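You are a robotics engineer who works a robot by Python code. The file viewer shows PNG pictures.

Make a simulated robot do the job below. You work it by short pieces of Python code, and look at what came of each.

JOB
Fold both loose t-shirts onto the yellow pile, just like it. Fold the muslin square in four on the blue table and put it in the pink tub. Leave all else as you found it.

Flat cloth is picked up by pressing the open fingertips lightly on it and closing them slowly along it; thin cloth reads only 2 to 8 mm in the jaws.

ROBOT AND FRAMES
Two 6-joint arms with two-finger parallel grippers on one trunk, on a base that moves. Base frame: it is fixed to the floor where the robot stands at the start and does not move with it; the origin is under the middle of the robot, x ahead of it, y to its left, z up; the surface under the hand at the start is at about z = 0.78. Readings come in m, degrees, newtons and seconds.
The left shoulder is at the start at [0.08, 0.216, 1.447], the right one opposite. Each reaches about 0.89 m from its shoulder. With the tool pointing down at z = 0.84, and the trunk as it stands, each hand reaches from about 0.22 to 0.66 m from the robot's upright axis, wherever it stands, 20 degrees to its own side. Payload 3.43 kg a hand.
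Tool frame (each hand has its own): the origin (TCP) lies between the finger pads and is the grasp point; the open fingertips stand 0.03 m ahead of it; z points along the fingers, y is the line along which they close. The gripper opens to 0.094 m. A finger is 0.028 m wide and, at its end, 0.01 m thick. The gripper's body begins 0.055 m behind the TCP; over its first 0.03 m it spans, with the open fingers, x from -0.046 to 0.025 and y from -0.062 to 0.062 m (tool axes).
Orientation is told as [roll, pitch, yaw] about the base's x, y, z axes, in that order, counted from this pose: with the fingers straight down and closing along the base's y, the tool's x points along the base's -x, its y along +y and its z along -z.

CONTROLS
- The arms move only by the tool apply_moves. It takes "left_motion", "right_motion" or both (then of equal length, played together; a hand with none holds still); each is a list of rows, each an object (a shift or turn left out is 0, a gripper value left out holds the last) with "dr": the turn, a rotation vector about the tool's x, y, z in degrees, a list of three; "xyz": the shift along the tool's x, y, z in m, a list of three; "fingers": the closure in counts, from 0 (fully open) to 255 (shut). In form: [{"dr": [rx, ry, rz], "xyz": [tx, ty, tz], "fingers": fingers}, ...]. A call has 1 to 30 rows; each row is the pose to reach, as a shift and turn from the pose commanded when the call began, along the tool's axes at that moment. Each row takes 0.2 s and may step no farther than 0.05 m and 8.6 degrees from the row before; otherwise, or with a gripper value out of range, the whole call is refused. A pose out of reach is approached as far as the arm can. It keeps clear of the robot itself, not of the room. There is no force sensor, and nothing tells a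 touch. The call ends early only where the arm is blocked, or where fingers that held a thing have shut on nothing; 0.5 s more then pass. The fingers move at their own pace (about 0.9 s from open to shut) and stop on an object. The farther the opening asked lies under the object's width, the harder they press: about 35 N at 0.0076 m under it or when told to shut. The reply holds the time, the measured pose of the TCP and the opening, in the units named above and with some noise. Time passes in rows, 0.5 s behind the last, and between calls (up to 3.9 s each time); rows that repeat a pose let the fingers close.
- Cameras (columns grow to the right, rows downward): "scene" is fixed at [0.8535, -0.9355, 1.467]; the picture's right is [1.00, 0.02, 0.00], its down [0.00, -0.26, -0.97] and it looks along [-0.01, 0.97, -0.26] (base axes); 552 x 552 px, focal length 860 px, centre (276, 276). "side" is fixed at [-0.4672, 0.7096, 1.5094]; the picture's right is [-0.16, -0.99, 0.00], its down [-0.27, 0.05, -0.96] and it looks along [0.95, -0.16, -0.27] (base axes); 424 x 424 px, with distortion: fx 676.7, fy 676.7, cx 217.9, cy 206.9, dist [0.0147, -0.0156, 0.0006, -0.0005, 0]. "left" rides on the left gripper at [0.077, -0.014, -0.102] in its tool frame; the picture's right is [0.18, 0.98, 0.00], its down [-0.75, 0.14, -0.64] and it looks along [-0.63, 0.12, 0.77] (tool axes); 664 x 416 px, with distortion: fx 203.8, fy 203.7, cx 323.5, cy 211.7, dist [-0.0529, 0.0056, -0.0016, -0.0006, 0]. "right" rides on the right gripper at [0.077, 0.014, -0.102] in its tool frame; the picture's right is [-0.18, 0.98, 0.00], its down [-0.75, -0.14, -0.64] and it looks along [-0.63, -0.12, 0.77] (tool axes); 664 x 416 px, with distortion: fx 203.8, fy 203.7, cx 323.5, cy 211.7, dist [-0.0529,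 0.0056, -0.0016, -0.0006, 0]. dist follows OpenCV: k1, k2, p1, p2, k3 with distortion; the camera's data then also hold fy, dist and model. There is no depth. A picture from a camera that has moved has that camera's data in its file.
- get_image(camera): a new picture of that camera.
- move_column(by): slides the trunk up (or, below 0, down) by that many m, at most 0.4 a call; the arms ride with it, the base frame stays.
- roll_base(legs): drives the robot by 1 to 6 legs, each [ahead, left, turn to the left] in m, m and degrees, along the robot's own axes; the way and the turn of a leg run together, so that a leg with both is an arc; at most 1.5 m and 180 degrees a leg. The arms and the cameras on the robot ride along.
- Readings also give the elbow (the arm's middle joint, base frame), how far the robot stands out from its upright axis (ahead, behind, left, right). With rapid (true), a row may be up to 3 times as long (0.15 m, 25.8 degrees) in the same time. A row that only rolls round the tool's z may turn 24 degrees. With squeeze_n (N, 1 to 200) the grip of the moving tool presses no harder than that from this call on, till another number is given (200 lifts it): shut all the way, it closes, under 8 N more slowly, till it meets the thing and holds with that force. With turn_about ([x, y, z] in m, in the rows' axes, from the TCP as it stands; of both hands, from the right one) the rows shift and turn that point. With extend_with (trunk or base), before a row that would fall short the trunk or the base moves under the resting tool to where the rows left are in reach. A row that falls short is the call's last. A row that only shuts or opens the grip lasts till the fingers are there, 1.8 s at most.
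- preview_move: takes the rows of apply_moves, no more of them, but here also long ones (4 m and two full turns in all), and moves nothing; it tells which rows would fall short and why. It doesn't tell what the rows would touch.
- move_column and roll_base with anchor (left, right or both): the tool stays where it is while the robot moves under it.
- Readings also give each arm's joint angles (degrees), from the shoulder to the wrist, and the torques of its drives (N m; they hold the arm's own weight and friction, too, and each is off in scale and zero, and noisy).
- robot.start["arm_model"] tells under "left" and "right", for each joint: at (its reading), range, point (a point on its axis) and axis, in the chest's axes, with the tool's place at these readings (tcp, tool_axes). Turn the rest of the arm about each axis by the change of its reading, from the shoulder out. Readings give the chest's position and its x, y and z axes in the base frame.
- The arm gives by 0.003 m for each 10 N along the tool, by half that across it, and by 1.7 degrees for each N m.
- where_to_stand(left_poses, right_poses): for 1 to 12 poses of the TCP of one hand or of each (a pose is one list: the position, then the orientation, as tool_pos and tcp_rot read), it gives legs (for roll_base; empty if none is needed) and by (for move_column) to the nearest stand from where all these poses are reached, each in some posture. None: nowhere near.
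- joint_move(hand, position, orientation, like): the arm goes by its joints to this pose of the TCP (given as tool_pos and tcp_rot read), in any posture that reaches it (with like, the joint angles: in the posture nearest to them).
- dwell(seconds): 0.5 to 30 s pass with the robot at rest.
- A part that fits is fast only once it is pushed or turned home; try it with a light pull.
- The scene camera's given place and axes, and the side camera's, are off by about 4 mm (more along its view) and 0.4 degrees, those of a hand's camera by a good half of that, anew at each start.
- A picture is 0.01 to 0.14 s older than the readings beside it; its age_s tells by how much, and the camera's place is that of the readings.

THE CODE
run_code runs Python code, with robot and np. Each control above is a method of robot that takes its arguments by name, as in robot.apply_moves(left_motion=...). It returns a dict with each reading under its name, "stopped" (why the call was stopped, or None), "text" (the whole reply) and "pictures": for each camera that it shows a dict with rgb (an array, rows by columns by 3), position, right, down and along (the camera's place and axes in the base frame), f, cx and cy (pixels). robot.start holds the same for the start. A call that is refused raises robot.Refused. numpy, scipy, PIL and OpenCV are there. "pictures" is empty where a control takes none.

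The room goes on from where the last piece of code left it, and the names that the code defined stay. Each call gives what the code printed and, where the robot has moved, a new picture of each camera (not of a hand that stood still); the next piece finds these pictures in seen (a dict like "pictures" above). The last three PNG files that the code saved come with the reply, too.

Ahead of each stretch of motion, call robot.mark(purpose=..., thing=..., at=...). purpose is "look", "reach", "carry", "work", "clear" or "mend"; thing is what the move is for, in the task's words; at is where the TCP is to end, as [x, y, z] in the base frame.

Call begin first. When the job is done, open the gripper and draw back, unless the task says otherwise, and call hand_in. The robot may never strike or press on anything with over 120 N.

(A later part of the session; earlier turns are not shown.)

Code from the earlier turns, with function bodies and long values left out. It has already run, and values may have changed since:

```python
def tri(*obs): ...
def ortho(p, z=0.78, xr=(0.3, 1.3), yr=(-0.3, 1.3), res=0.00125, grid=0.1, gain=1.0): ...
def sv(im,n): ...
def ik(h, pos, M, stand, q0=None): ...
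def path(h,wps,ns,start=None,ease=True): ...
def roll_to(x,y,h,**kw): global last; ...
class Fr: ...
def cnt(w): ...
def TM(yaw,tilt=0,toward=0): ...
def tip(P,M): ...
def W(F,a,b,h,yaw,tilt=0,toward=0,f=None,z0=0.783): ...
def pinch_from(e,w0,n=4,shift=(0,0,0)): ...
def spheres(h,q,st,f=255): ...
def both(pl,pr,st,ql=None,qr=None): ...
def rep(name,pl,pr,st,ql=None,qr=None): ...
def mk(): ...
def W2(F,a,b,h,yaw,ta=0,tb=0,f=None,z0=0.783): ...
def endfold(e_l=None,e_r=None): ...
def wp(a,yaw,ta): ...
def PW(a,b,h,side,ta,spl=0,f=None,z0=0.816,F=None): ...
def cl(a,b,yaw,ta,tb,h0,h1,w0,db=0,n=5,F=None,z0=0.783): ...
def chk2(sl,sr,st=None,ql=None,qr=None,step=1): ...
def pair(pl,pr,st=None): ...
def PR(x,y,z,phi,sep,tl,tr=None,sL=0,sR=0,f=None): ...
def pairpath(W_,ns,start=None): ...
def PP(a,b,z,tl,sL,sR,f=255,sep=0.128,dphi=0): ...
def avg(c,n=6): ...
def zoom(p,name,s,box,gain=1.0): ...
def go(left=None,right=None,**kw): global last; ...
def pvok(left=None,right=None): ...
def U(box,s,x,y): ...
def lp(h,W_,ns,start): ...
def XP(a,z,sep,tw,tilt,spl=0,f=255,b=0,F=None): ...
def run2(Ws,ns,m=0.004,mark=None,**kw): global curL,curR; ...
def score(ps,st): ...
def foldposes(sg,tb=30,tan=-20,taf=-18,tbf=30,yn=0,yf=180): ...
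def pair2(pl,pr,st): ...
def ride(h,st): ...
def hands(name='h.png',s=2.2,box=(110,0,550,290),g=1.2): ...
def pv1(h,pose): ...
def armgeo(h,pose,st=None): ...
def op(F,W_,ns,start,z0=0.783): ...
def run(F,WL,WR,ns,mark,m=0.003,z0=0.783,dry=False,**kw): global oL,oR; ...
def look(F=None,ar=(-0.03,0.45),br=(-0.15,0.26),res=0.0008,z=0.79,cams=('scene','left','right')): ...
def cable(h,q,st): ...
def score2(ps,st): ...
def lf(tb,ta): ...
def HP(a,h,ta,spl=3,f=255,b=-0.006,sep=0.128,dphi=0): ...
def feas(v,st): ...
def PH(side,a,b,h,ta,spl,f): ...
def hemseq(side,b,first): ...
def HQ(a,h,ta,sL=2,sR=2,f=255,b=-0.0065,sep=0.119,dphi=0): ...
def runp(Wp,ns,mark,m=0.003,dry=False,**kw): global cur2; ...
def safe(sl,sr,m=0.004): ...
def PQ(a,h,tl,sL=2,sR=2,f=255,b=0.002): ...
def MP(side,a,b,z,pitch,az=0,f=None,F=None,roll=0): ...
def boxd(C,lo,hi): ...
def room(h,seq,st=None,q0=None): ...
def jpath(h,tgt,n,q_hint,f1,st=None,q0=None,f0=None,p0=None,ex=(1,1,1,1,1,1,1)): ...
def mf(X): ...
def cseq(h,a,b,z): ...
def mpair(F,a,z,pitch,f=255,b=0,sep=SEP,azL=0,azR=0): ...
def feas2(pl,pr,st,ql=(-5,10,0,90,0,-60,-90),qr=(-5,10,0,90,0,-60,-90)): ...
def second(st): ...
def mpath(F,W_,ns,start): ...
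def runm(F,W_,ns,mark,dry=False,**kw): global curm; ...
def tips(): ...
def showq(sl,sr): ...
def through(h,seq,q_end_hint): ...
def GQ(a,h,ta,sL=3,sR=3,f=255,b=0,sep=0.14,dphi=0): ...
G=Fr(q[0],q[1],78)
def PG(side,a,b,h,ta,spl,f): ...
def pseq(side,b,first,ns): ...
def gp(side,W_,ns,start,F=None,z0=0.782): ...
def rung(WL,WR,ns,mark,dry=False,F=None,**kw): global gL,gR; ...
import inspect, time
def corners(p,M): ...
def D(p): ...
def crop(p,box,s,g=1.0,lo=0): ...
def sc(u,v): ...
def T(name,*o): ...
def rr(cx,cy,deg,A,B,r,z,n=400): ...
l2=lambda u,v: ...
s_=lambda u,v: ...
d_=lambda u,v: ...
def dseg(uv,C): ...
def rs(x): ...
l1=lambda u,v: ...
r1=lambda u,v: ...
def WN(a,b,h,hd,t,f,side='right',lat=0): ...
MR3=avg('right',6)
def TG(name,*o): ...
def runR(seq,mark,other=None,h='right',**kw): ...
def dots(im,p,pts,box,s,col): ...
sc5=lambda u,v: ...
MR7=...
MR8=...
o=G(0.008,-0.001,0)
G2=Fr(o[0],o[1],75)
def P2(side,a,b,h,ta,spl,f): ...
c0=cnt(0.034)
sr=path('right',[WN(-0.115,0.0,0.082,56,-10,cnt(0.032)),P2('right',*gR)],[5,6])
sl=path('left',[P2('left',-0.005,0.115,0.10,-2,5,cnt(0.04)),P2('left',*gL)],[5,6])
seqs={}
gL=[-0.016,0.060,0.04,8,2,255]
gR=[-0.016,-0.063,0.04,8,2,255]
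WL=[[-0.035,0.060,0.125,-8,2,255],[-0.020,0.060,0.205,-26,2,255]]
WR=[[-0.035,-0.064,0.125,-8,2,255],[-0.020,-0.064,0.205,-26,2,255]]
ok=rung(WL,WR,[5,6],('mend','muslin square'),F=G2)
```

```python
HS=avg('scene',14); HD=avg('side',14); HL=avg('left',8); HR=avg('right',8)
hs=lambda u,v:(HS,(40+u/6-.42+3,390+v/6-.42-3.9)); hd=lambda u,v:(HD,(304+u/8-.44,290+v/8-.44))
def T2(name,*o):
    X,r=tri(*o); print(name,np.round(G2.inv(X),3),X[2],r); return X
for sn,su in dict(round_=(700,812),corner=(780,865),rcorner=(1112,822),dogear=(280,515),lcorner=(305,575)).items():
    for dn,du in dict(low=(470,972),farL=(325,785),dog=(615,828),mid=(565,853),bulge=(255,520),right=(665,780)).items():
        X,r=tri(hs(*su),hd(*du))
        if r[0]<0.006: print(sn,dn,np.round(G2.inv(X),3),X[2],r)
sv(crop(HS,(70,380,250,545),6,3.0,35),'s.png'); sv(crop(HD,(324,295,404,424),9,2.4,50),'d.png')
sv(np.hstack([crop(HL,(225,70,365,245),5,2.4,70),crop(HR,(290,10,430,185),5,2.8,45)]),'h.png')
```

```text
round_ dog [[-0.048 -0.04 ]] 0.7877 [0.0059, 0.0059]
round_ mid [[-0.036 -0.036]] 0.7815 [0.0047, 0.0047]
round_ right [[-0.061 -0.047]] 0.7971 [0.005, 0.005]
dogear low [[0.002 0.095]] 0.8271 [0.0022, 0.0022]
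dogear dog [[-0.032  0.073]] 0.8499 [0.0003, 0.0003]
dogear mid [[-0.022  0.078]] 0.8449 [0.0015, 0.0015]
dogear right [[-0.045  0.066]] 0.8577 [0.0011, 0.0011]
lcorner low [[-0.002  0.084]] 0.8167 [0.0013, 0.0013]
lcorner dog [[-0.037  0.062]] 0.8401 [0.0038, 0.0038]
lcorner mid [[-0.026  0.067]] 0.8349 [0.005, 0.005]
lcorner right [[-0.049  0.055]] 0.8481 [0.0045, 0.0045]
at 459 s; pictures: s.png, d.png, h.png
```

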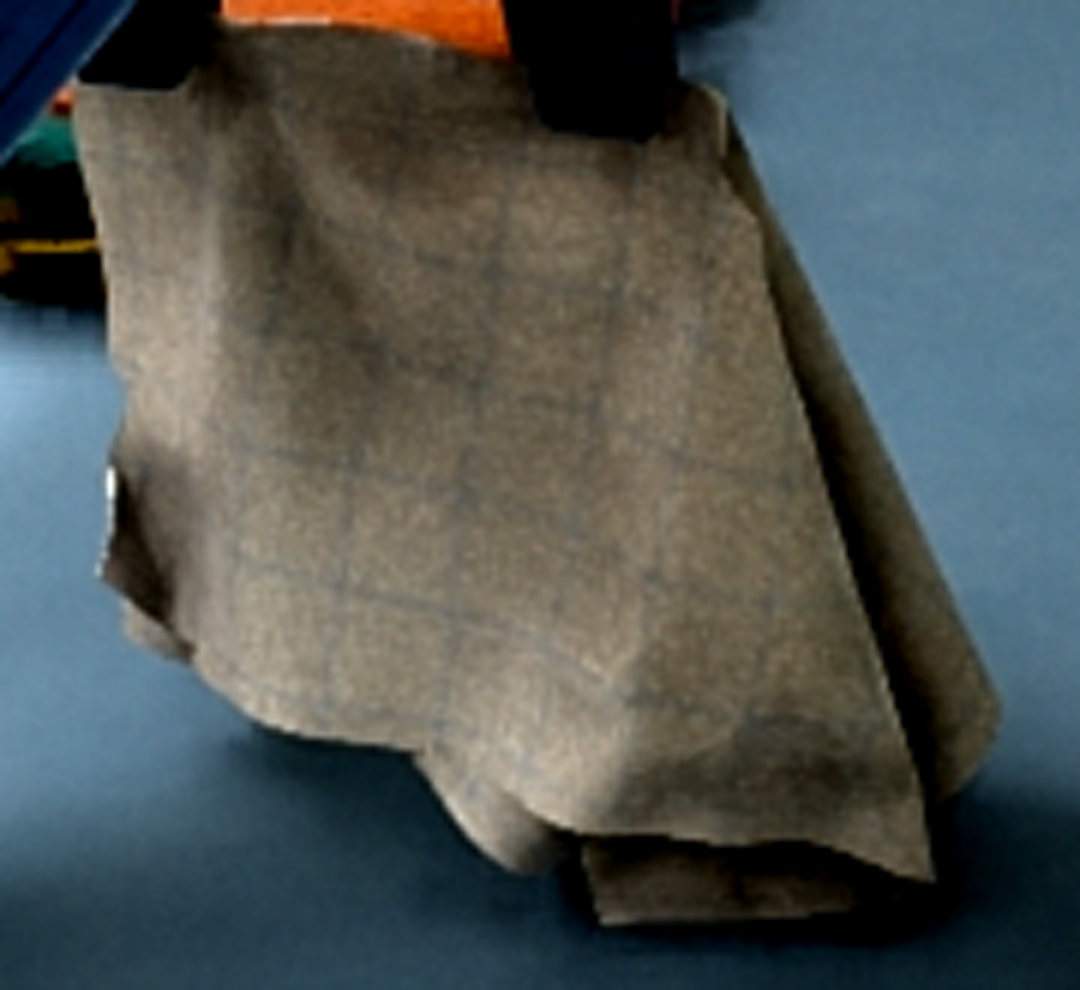

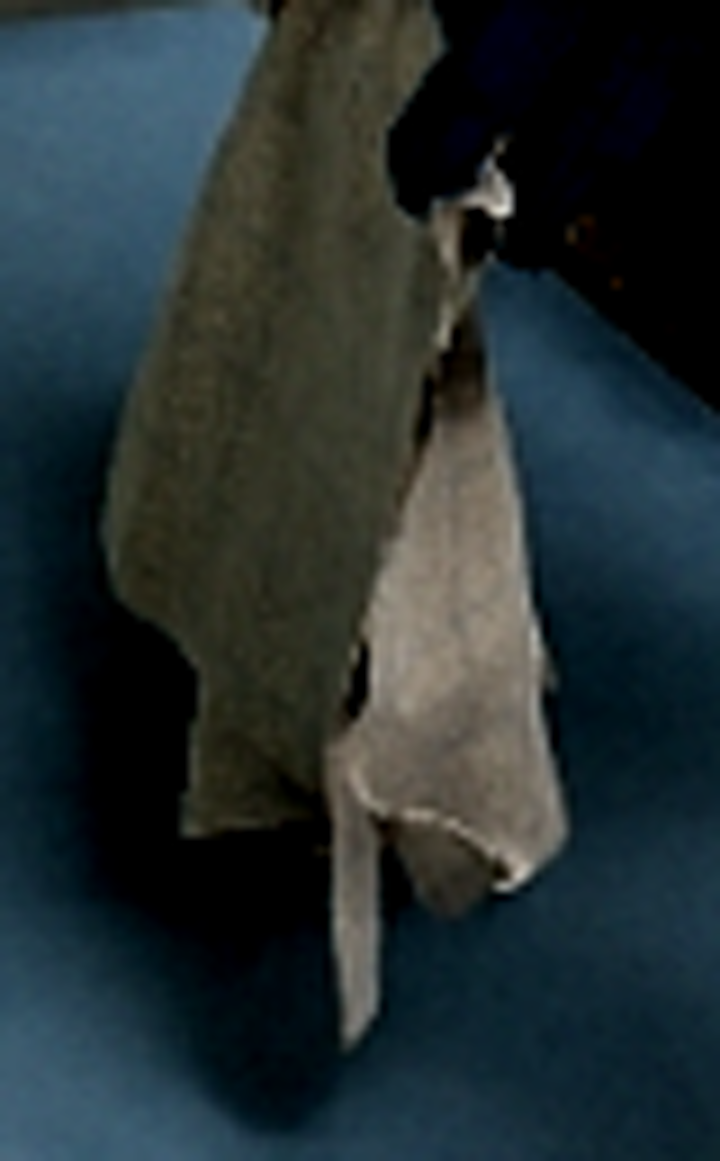

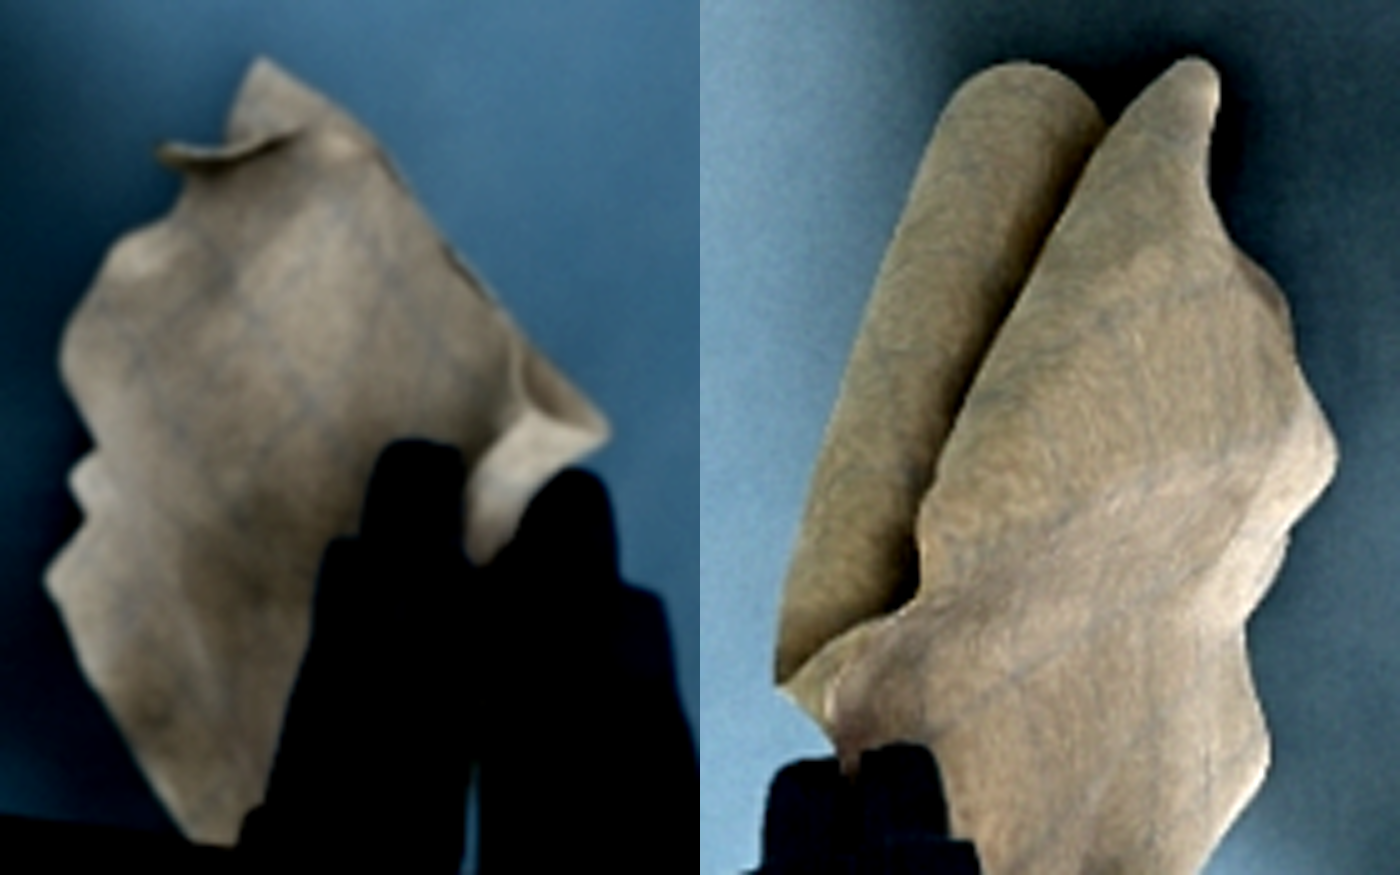

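```python
E=Fr(0.435,0.0,94.7)      # a along the front edge, b off the table
X_=lambda y0: Fr(*E(y0,0,0)[:2],4.7)   # a onto the table, b along the edge
def basegap(st):
    x,y,h=st[:3]; g=9
    for da in(60,-60,180):
        c=np.array([x+0.175*np.cos(np.radians(h+da)),y+0.175*np.sin(np.radians(h+da))])
        for px in np.linspace(-0.6,0.135,40): g=min(g,np.hypot(*(c-[px,0.535+0.096*(px-0.135)]))-0.165)
        for q in((-0.05,0.487),(0.535,0.04),(0.555,-0.055)): g=min(g,np.hypot(*(c-q))-0.165-0.02)
    r=np.radians(h)
    for ca,cb in((0.16,0.11),(0.135,-0.125)):
        P_=np.array([x+ca*np.cos(r)-cb*np.sin(r),y+ca*np.sin(r)+cb*np.cos(r)]); g=min(g,0.435-0.082*P_[1]-P_[0])
    return g
def F2(pl,pr,st,ql,qr):
    a,b,d=both(pl,pr,st,list(ql),list(qr)); e=max(a[1]+a[2]*0.003,b[1]+b[2]*0.003); cb=min(cable('left',a[0],st),cable('right',b[0],st))
    g=min(room('left',[pl],st,a[0]),room('right',[pr],st,b[0])); return e,d,cb,g,a[0],b[0]
QL=(-35,15,0,90,-10,-95,-25); QR=(0,15,0,90,10,-95,-115)
def seqscore(prs,st,ql=QL,qr=QR):
    out=[]
    for pl,pr in prs:
        e,d,cb,g,ql,qr=F2(pl,pr,st,ql,qr); out.append((e,d,cb,g))
    o=np.array(out); return o[:,0].max(),o[:,1].min(),o[:,2].min(),o[:,3].min(),o
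def zig1(y0):
    return [(PW(y0+a,0.01,h,'left',ta,0,255,0.782,E),PW(y0+a,-0.32,h,'right',ta,0,255,0.782,E)) for a,h,ta in((0.02,0.37,-55),(0.2,0.19,-30),(0.12,0.12,-30),(0.0,0.015,-30))]
t0=time.time(); res=[]
for y0 in(0.12,0.2,0.28):
    for st in[(x,y,h,z) for x in(0.17,) for y in(-0.28,-0.2,-0.12,-0.05) for h in(35,48,60) for z in(1.37,1.46)]:
        e,d,cb,g,o=seqscore(zig1(y0),st)
        if e<0.012 and cb>0.0: res.append((y0,st,round(e,3),round(d,3),round(cb,3),round(g,3),round(basegap(st),3)))
for r in res: print(r)
print(time.time()-t0)
```

```text
(0.12, (0.17, -0.28, 60, 1.37), np.float64(0.007), np.float64(0.111), np.float64(0.025), np.float64(0.106), np.float64(0.108))
(0.2, (0.17, -0.2, 60, 1.37), np.float64(0.008), np.float64(0.112), np.float64(0.025), np.float64(0.105), np.float64(0.07))
(0.28, (0.17, -0.12, 60, 1.37), np.float64(0.009), np.float64(0.113), np.float64(0.026), np.float64(0.104), np.float64(0.035))
11.928902387619019
at 459 s; pictures: none, as the robot has not moved
```

```python
def pr_(o): return ' '.join('%s%d/%d/%d'%('' if r[0]<0.002 else 'E%d:'%(r[0]*1000),r[1]*1000,r[2]*1000,r[3]*1000) for r in o)
def zig1(y0,sL=0,sR=0,T_=(-55,-35,-30,-25)):
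    return [(PW(y0+a,0.008,h,'left',ta,sL,255,0.782,E),PW(y0+a,-0.318,h,'right',ta,sR,255,0.782,E)) for (a,h),ta in zip(((0.02,0.37),(0.2,0.19),(0.12,0.12),(0.0,0.015)),T_)]
for st in[(0.17,-0.24,60,1.37),(0.19,-0.24,60,1.37),(0.19,-0.24,55,1.40),(0.2,-0.27,65,1.38),(0.21,-0.28,70,1.38),(0.2,-0.22,58,1.42)]:
    for sL,sR in((0,0),(-10,-10),(10,-10)):
        print(st,sL,sR,pr_(seqscore(zig1(0.15,sL,sR),st)[4]),'base %.3f'%basegap(st))
def zig2(y0,s=8,tc=-55):
    F=X_(y0); return [(PW(a,0.155,h,'left',ta,s,255,0.782,F),PW(a,0.03,h,'right',ta,s,255,0.782,F)) for a,h,ta in((-0.05,0.03,tc),(-0.004,0.001,tc),(-0.02,0.34,-60),(0.17,0.19,-30),(-0.004,0.005,-45))]
for st in[(-0.05,0.1,10,1.37),(-0.1,0.1,10,1.37),(-0.1,0.05,18,1.37),(-0.05,0.0,25,1.37),(-0.15,0.1,10,1.33),(0.0,-0.05,35,1.37),(-0.05,-0.08,35,1.37)]:
    for s in(4,15):
        print(st,s,pr_(seqscore(zig2(0.15,s),st,(-20,0,0,90,0,-30,-90),(20,0,0,90,0,-30,-90))[4]),'base %.3f'%basegap(st))
```

```text
(0.17, -0.24, 60, 1.37) 0 0 E10:103/21/162 167/94/161 153/79/141 122/48/108 base 0.095
(0.17, -0.24, 60, 1.37) -10 -10 E32:93/21/168 119/89/179 109/75/157 82/46/117 base 0.095
(0.17, -0.24, 60, 1.37) 10 -10 118/23/152 181/100/147 166/85/130 135/51/102 base 0.095
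(0.19, -0.24, 60, 1.37) 0 0 E12:109/22/154 174/97/154 159/82/135 128/50/105 base 0.080
(0.19, -0.24, 60, 1.37) -10 -10 E34:99/21/160 124/92/170 114/77/149 89/47/112 base 0.080
(0.19, -0.24, 60, 1.37) 10 -10 125/24/146 188/103/141 174/88/126 142/54/100 base 0.080
(0.19, -0.24, 55, 1.4) 0 0 E10:119/31/171 174/107/172 161/92/158 135/59/123 base 0.082
(0.19, -0.24, 55, 1.4) -10 -10 E34:111/31/175 123/102/186 114/88/167 94/57/129 base 0.082
(0.19, -0.24, 55, 1.4) 10 -10 133/32/162 187/113/161 173/98/150 147/63/119 base 0.082
(0.2, -0.27, 65, 1.38) 0 0 120/25/170 179/94/176 165/80/154 136/51/115 base 0.081
(0.2, -0.27, 65, 1.38) -10 -10 E15:106/24/172 127/89/195 118/75/167 96/48/124 base 0.081
(0.2, -0.27, 65, 1.38) 10 -10 135/29/156 192/101/162 179/87/142 150/56/109 base 0.081
(0.21, -0.28, 70, 1.38) 0 0 118/21/173 181/88/187 167/74/162 136/46/118 base 0.075
(0.21, -0.28, 70, 1.38) -10 -10 E6:104/19/167 129/82/199 119/69/173 97/42/120 base 0.075
(0.21, -0.28, 70, 1.38) 10 -10 133/25/159 195/94/171 181/81/148 151/51/110 base 0.075
(0.2, -0.22, 58, 1.42) 0 0 E9:101/18/186 172/98/187 158/82/172 130/47/137 base 0.063
(0.2, -0.22, 58, 1.42) -10 -10 E35:97/19/190 122/93/199 113/78/178 90/45/140 base 0.063
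(0.2, -0.22, 58, 1.42) 10 -10 116/19/178 186/105/177 171/88/166 143/51/133 base 0.063
(-0.05, 0.1, 10, 1.37) 4 43/21/80 43/41/51 E41:36/30/114 43/97/138 43/51/81 base 0.045
(-0.05, 0.1, 10, 1.37) 15 84/38/76 84/59/47 E38:93/48/116 84/107/124 84/67/81 base 0.045
(-0.1, 0.1, 10, 1.37) 4 43/44/80 43/60/51 43/51/116 43/103/154 43/67/82 base 0.038
(-0.1, 0.1, 10, 1.37) 15 84/62/76 84/76/47 84/68/115 84/111/140 84/83/80 base 0.038
(-0.1, 0.05, 18, 1.37) 4 43/45/79 43/62/51 43/53/120 43/109/188 43/70/82 base 0.081
(-0.1, 0.05, 18, 1.37) 15 84/60/76 84/77/47 84/68/120 84/118/175 84/84/80 base 0.081
(-0.05, 0.0, 25, 1.37) 4 43/26/79 43/46/51 43/35/118 43/108/169 43/56/81 base 0.128
(-0.05, 0.0, 25, 1.37) 15 84/36/76 84/58/47 84/46/119 84/116/157 84/68/80 base 0.128
(-0.15, 0.1, 10, 1.33) 4 43/62/52 43/74/43 43/68/91 43/108/156 43/80/55 base 0.041
(-0.15, 0.1, 10, 1.33) 15 84/79/51 84/89/42 84/83/91 84/115/140 84/94/53 base 0.041
(0.0, -0.05, 35, 1.37) 4 43/16/79 43/37/51 43/25/119 43/105/152 43/48/81 base 0.179
(0.0, -0.05, 35, 1.37) 15 84/20/76 84/44/47 84/31/120 84/114/141 84/56/80 base 0.179
(-0.05, -0.08, 35, 1.37) 4 43/37/79 43/55/51 43/45/130 43/108/178 43/64/85 base 0.208
(-0.05, -0.08, 35, 1.37) 15 84/44/76 84/64/47 84/53/126 84/115/163 84/73/80 base 0.208
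at 459 s; pictures: none, as the robot has not moved
```

```python
def WE(side,a,b,h,face,ta,spl=0,f=255):
    """tip at E(a,b); standard hand pose for a pair that faces world heading `face`"""
    o=E(a,b,0); return PW(0,0,h,side,ta,spl,f,0.782,Fr(o[0],o[1],face))
def WY(a,b,h,yaw,tilt=0,toward=0,f=255):
    M=TM(yaw,tilt,toward); return (tip(E(a,b,0.782+h),M),M,f)
for st in[(0.17,-0.18,58,1.37),(0.17,-0.18,52,1.37),(0.17,-0.15,55,1.37)]:
    print(st,'base %.3f'%basegap(st))
    print(' lay',pr_(seqscore([(WE('left',a,-0.09,h,90,ta,2),WE('right',a-0.01,-0.213,h,90,ta,2)) for a,h,ta in((0.13,0.19,-30),(0.22,0.11,-20),(0.28,0.04,-10))],st)[4]))
    o=seqscore([(WY(0.13,-0.07,0.005,-215,8,230),WE('right',0.16,-0.30,0.11,80,-15,5)),(WY(0.3,-0.05,0.22,-110,35,230),WE('right',0.13,-0.07,0.0,5,-7))],st,(-50,15,0,90,0,-95,150),QR)[4]; print(' corners',pr_(o))
    print(' zig',pr_(seqscore(zig1(0.21,10,-10),st)[4]))
print(np.round(E.inv(tips()[0]),3),np.round(E.inv(tips()[1]),3))
zoom(MR3,'a.png',4,(440,170,664,416),1.8); zoom(MR8,'b.png',3,(380,0,664,416),1.6)
```

```text
(0.17, -0.18, 58, 1.37) base 0.063
 lay 32/17/123 34/56/142 34/81/156
 corners 86/47/121 E158:94/101/104
 zig 124/26/148 183/105/142 169/89/127 138/56/100
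(0.17, -0.18, 52, 1.37) base 0.074
 lay 34/29/128 34/68/151 34/93/146
 corners 94/60/115 E158:95/89/106
 zig 136/37/142 183/116/135 170/101/122 143/67/99
(0.17, -0.15, 55, 1.37) base 0.053
 lay E3:29/13/121 34/54/137 34/80/146
 corners 79/44/117 E168:101/97/102
 zig E4:111/18/143 180/104/133 165/87/121 132/49/99
[[ 0.238 -0.155]] [[ 0.196 -0.271]]
at 459 s; pictures: a.png, b.png
```

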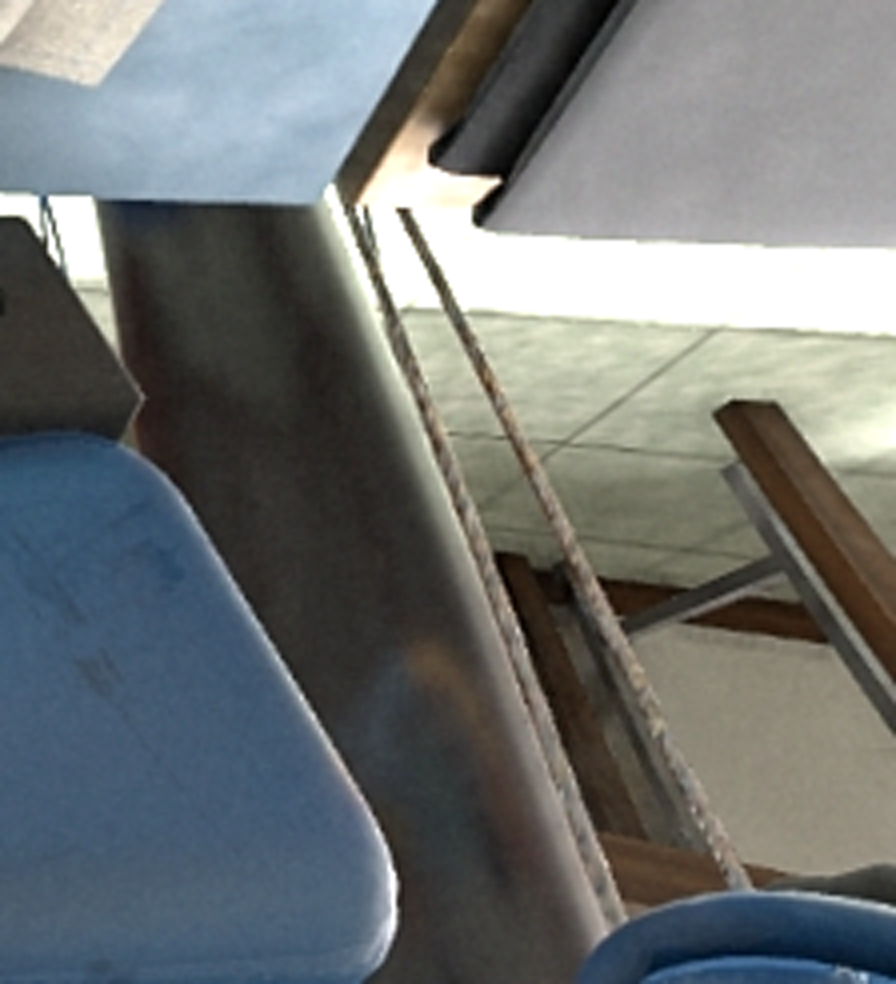

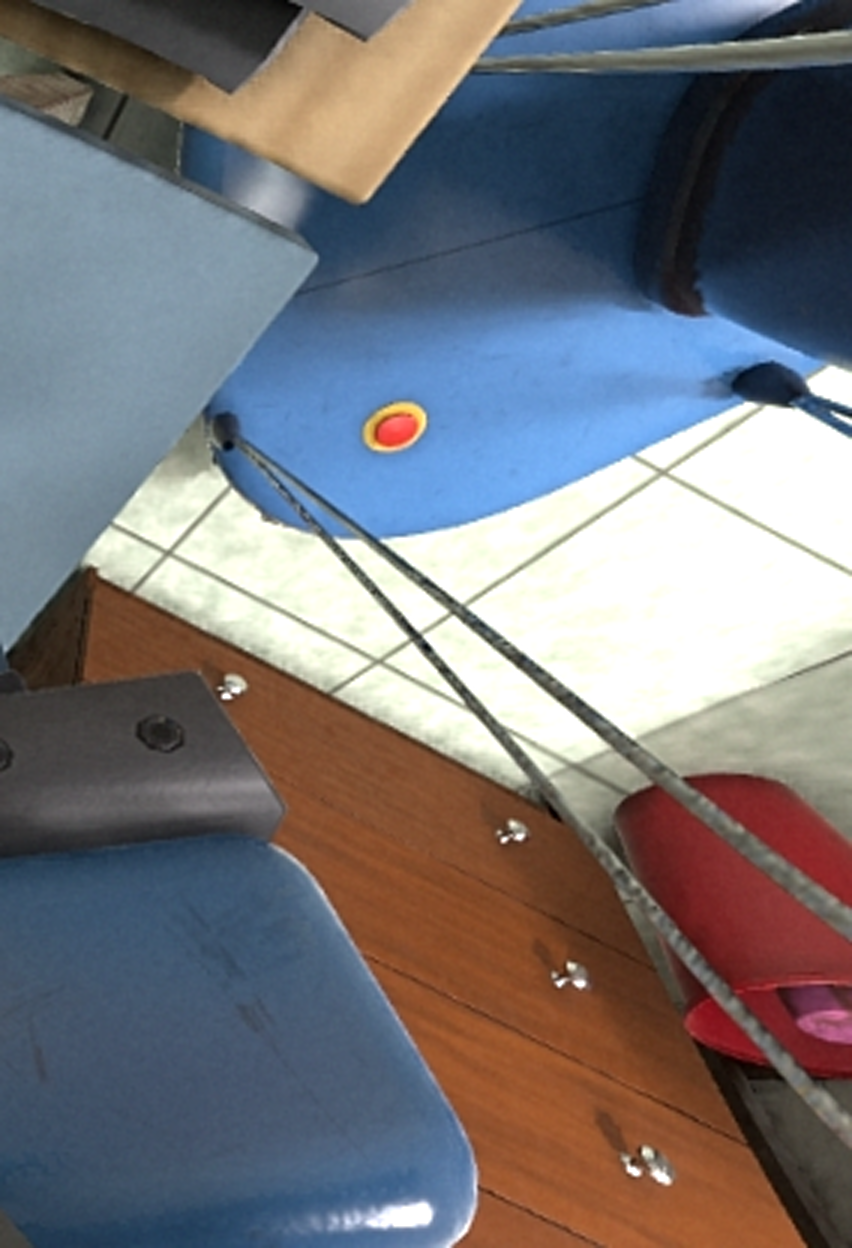

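```python
st=(0.17,-0.18,52,1.37)
for nm,h,p_,q0 in(('L hold','left',WY(0.3,-0.05,0.22,-110,35,230),(-30,15,0,90,0,-80,50)),('R pinch','right',WE('right',0.13,-0.07,0.0,5,-7),(10,10,0,90,0,-95,-10)),('L K1','left',WY(0.13,-0.07,0.005,-215,8,230),(-50,15,0,90,0,-95,150))):
    r=ik(h,p_[0],p_[1],st,list(q0)); print(nm,np.round(r[0]),np.round(r[1:],4),round(cable(h,r[0],st),3))
sv(np.hstack([ortho(p_,0.0,(-1.3,0.7),(-1.2,0.9),0.004,0.2,1.4) for p_ in(MR8,MR3,MR7)]),'o.png')
```

```text
Traceback (most recent call last):
  File "code193", line 3, in <module>
    r=ik(h,p_[0],p_[1],st,list(q0)); print(nm,np.round(r[0]),np.round(r[1:],4),round(cable(h,r[0],st),3))
                                                             ~~~~~~~~^^^^^^^^^
ValueError: setting an array element with a sequence. The requested array has an inhomogeneous shape after 1 dimensions. The detected shape was (3,) + inhomogeneous part.
at 459 s; pictures: none, as the robot has not moved
```

```python
for nm,h,p_,q0 in(('L hold','left',WY(0.3,-0.05,0.22,-110,35,230),(-30,15,0,90,0,-80,50)),('R pinch','right',WE('right',0.13,-0.07,0.0,5,-7),(10,10,0,90,0,-95,-10)),('L K1','left',WY(0.13,-0.07,0.005,-215,8,230),(-50,15,0,90,0,-95,150))):
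    r=ik(h,p_[0],p_[1],st,list(q0)); print(nm,np.round(r[0]),round(r[1],4),round(r[2],2),round(cable(h,r[0],st),3))
sv(np.hstack([ortho(p_,0.0,(-1.3,0.7),(-1.2,0.9),0.004,0.2,1.4) for p_ in(MR8,MR3,MR7)]),'o.png')
```

```text
L hold [ -5.   3.   0. 120.  17. -80. 171.] 0.0522 35.37 0.129
R pinch [-27.   5.   0.  92.  -7. -95. -17.] 0.0 0.0 0.09
L K1 [-39.  13.   0.  83.  -5. -89. 132.] 0.0 0.0 0.06
at 459 s; pictures: o.png
```

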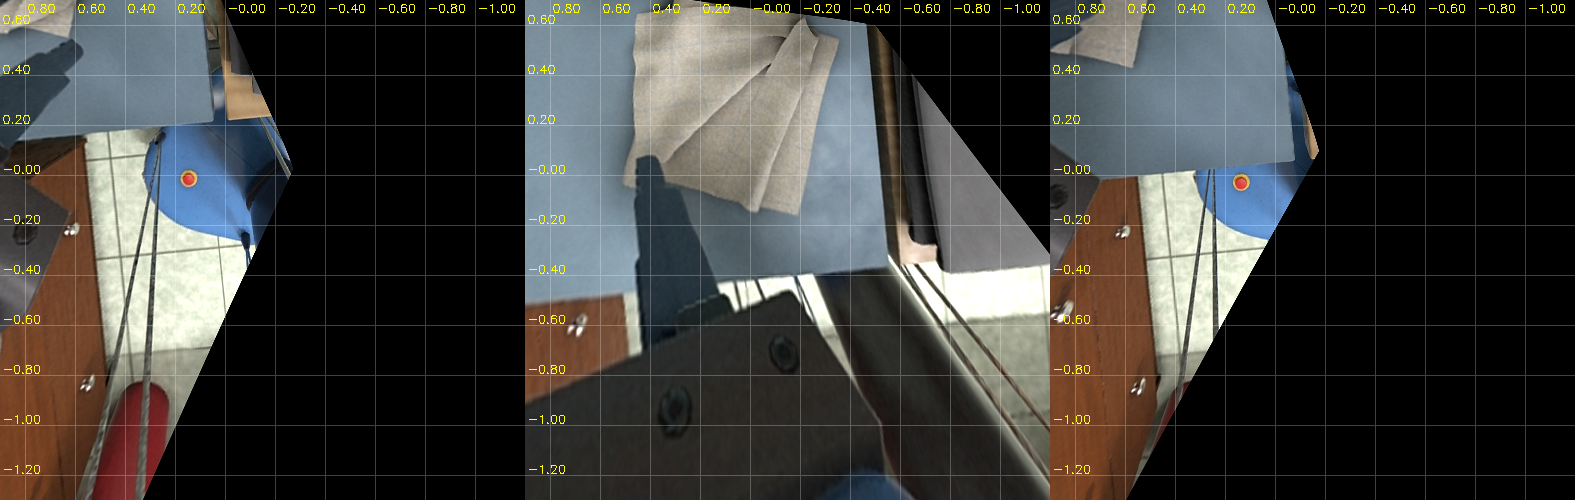

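```python
p_=WY(0.3,-0.05,0.22,-110,35,230); print(p_)
for q7 in(-150,-90,0,60,100):
    r=ik('left',p_[0],p_[1],st,[-20,10,0,110,0,-95,q7]); print(np.round(r[0]),round(r[1],4),round(r[2],2))
```

```text
(array([0.44918968, 0.28990659, 1.02657456]), array([[ 0.23278386,  0.89993386,  0.36868783],
       [ 0.80950989, -0.38940278,  0.43938504],
       [ 0.53898554,  0.19617469, -0.81915204]]), 255)
[ -22.   11.    0.  119.  -12.  -96. -144.] 0.0 0.0
[ -22.   11.    0.  119.  -12.  -96. -144.] 0.0 0.0
[ -22.   11.    0.  119.  -12.  -96. -144.] 0.0 0.0
[ -5.   3.   0. 120.  17. -80. 171.] 0.0522 35.37
[ -5.   3.   0. 120.  17. -80. 171.] 0.0522 35.37
at 459 s; pictures: none, as the robot has not moved
```

```python
robot.mark(purpose='mend',thing='muslin square',at=[0.66,0.13,1.014])
roll_to(0.17,-0.18,52)
print([np.round(E.inv(t),3) for t in tips()])
zoom(avg('scene',6),'s.png',5,(20,380,250,552),2.0); hands('h.png',2.2,(110,0,550,260),1.3)
```

```text
t 461.5 stopped None stand [ 0.173 -0.176 52.1    1.37 ]
left [0.5383, 0.1424, 1.0141] [26.0, -1.7, -12.2] w 0.0097 cmd [0.5383 0.1424 1.0141] q [-47.1, 23.6, 0.0, 100.3, -26.3, -111.9, -29.0] tq [0.65, 15.33, -0.12, 5.46, -0.65, 0.04, -0.03]
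right [0.6621, 0.1191, 1.0141] [-25.9, -1.7, 169.8] w 0.0019 cmd [0.6621 0.1191 1.0141] q [4.9, 12.4, 0.0, 117.5, 15.8, -107.8, -114.7] tq [-1.04, 7.16, -0.13, 3.7, 0.2, 0.81, -0.03]
[array([[ 0.146, -0.119]]), array([[ 0.113, -0.239]])]
at 463 s; pictures: scene, right, left, side, s.png, h.png
```

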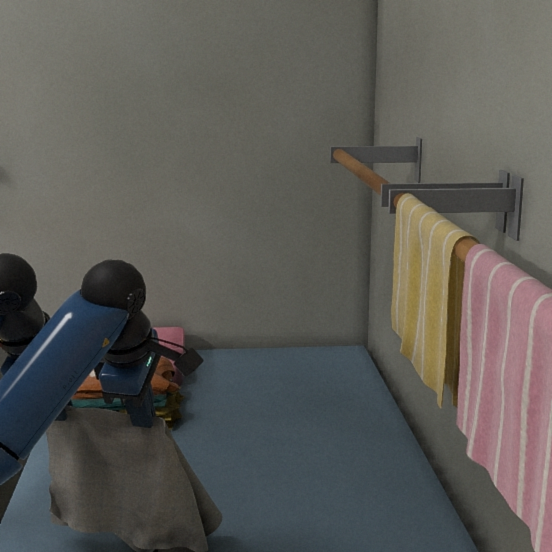

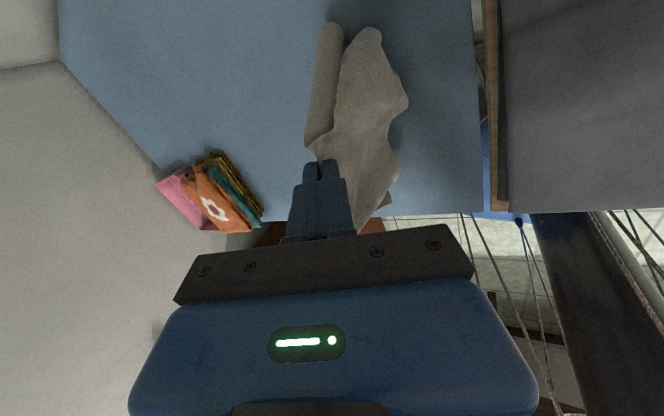

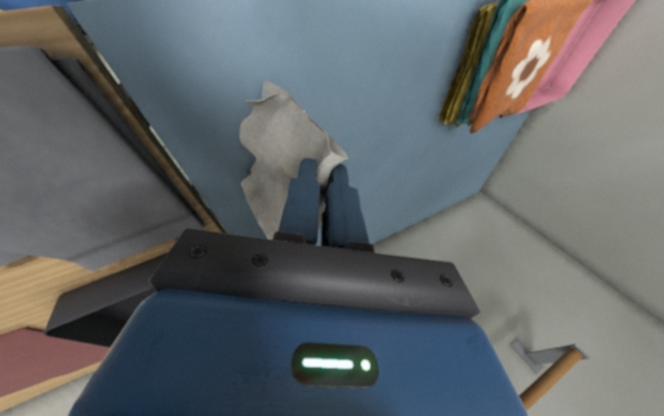

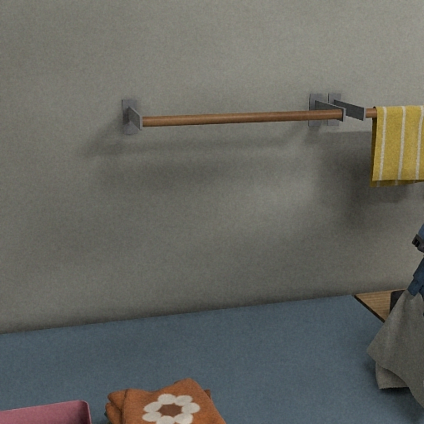

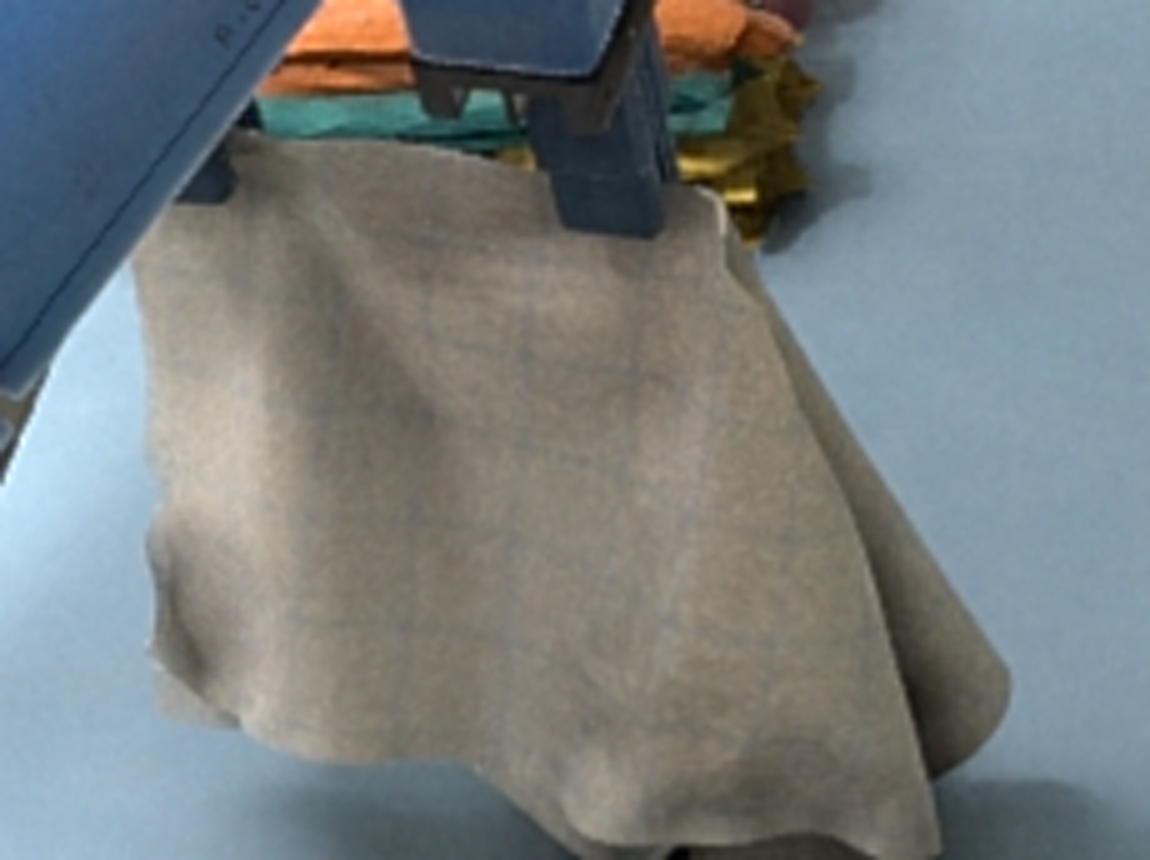

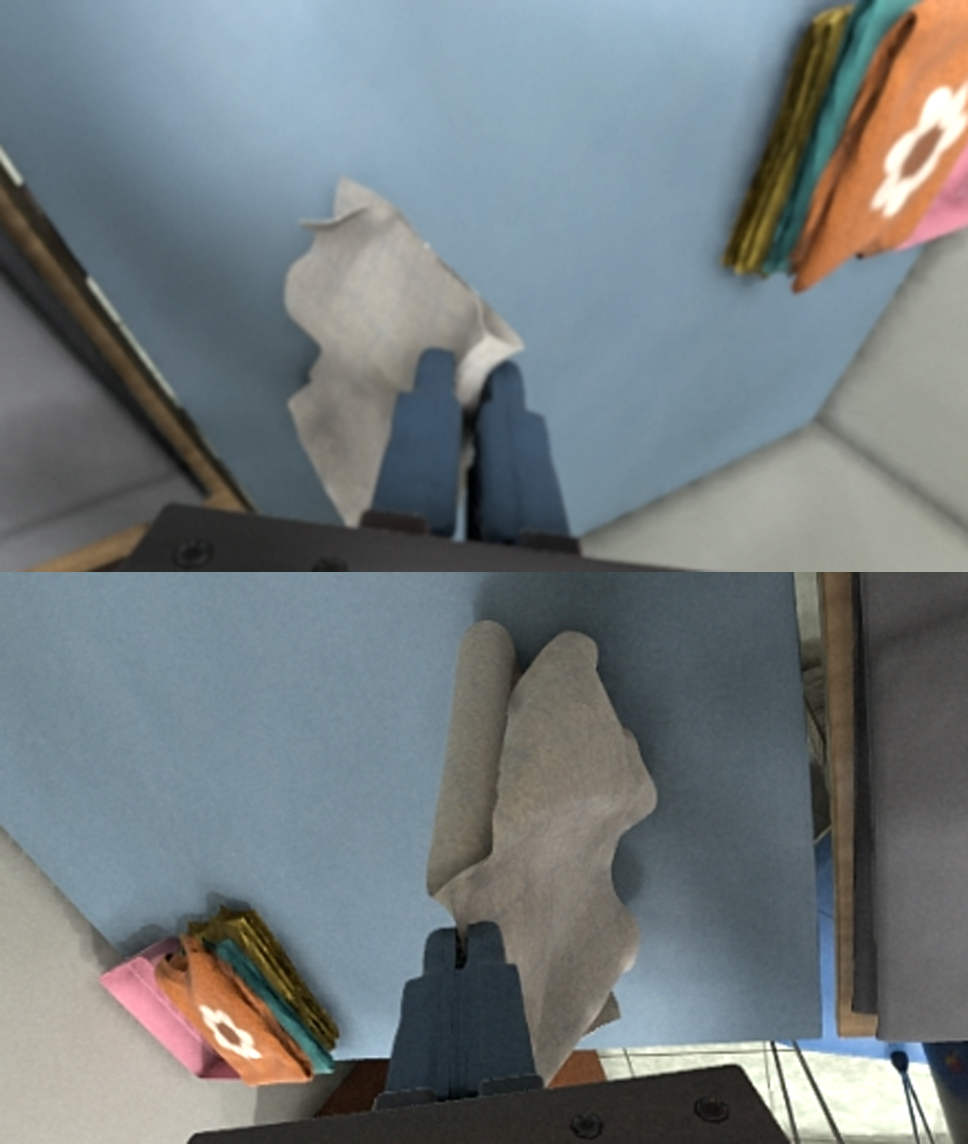

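```python
def pairE(a,b,h,face,ta,f,sep=0.124,spl=2):
    o=E(a,b,0); F=Fr(o[0],o[1],face); return PW(0,sep/2,h,'left',ta,spl,f,0.782,F),PW(0,-sep/2,h,'right',ta,spl,f,0.782,F)
wp_=[pairE(0.160,-0.172,0.163,82,-24,255),pairE(0.222,-0.160,0.098,86,-18,255),pairE(0.272,-0.152,0.030,89,-10,255),pairE(0.276,-0.152,0.026,89,-10,cnt(0.026)),pairE(0.295,-0.150,0.058,89,-14,cnt(0.03))]
ns=[4,4,4,2,3]
sl=path('left',[w[0] for w in wp_],ns); sr=path('right',[w[1] for w in wp_],ns)
sl+=path('left',[WY(0.19,-0.075,0.085,-28,14,235,cnt(0.045))],[6],start=sl[-1]); sr+=path('right',[WE('right',0.19,-0.27,0.10,80,-16,5,cnt(0.045))],[6],start=sr[-1])
ok=runR(sr,'mend',other=sl)
if ok:
    look(E,(0.0,0.36),(-0.36,0.02),res=0.0007,z=0.787,cams=('left','right')); hands('h.png',2.0,(110,0,620,280),1.2)
```

```text
left n 23 step 0.026 4.5 elbow z 1.03 qmin [ -47.   13.    0.   71.  -26. -111.  -48.] qmax [-24.  23.   0.  99.  -8. -88. -26.] ok []
right n 23 step 0.028 2.1 elbow z 1.02 qmin [ -12.   12.    0.   54.    6. -107. -117.] qmax [   5.   34.    0.  116.   16.  -79. -115.] ok []
clearance 0.035 at 0 end 0.103
room 0.133
t 468.6 stopped None stand [ 0.173 -0.176 52.1    1.369]
left [0.4901, 0.1908, 0.8958] [14.0, -1.9, -28.3] w 0.0456 cmd [0.49   0.1896 0.8961] q [-34.0, 13.0, 0.0, 96.3, -8.4, -97.8, -47.9] tq [0.44, 12.94, -0.12, 5.95, -0.21, 0.1, -0.01]
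right [0.6899, 0.2026, 0.9109] [-16.0, -4.9, 171.4] w 0.045 cmd [0.6897 0.2029 0.9107] q [-0.1, 24.2, 0.0, 82.0, 12.0, -94.4, -116.6] tq [-0.98, 9.91, 0.13, 4.19, 0.31, 0.49, -0.12]
at 469 s; pictures: scene, right, left, side, o.png, h.png
```

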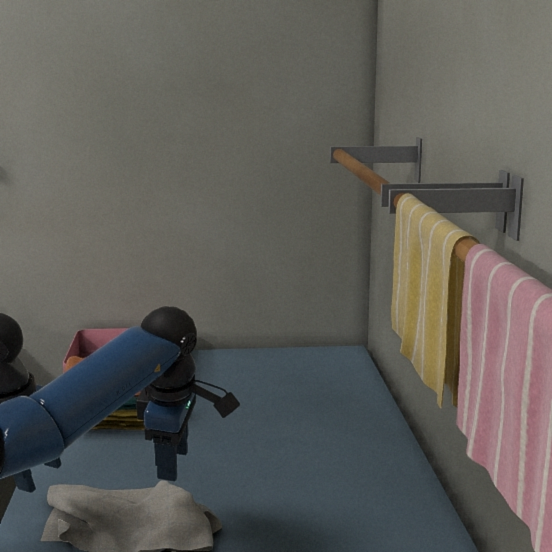

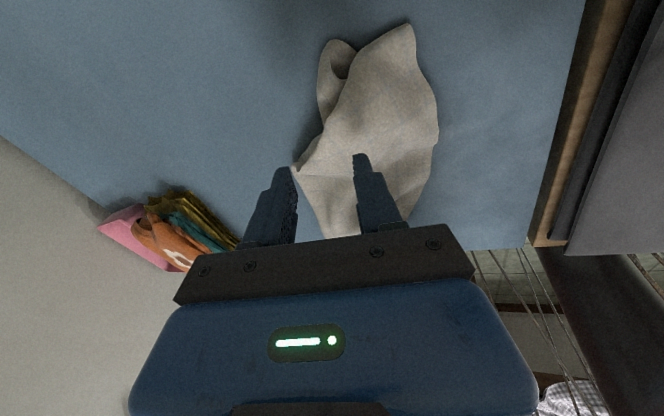

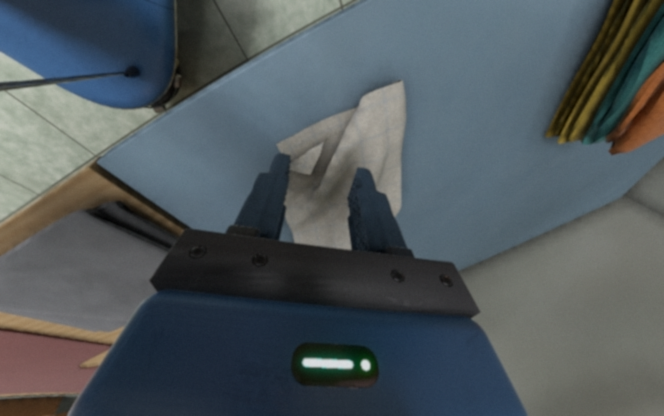

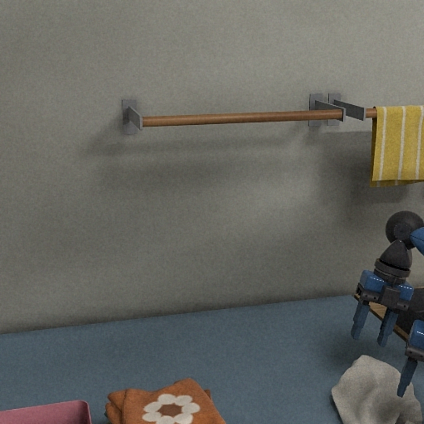

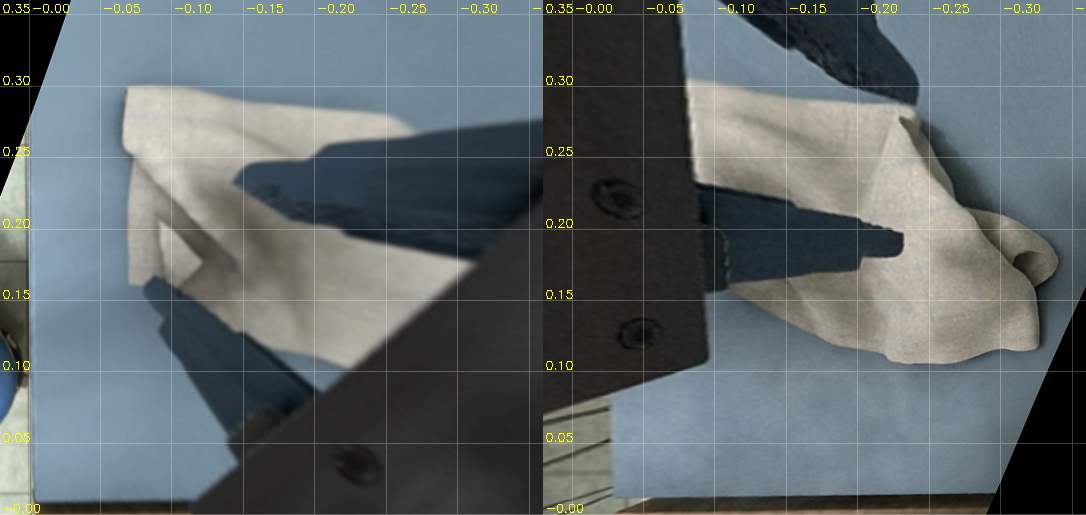

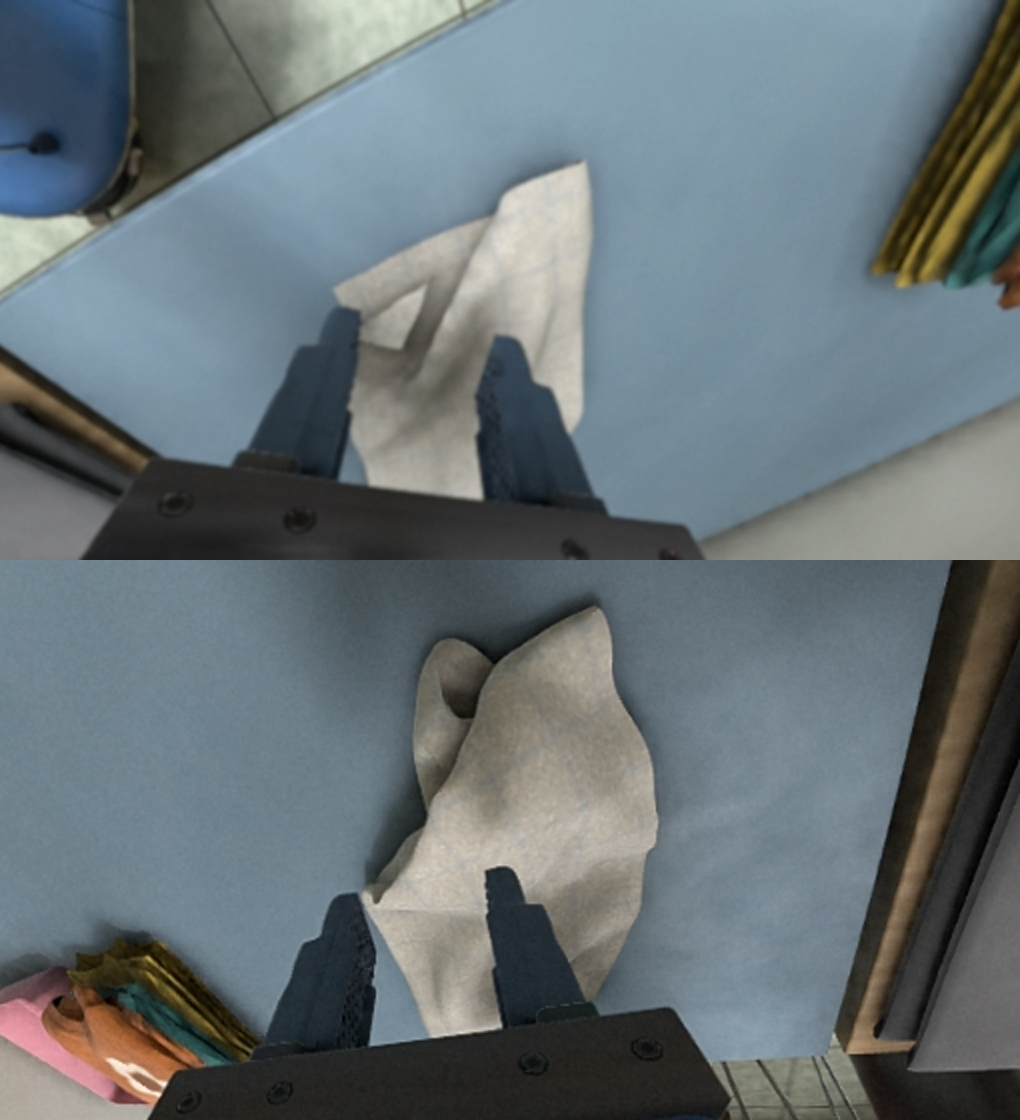

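```python
KL=avg('left',12); KS=avg('scene',14); KR=avg('right',6)
sv(crop(KL,(265,70,415,220),7,2.2,60),'l.png'); sv(crop(KS,(30,470,150,552),9,3.0,35),'s.png')
print(np.round(E.inv(KL['position']),3),KL['position'])
```

```text
[[0.198 0.018]] [0.4011 0.1958 0.9887]
at 469 s; pictures: l.png, s.png
```

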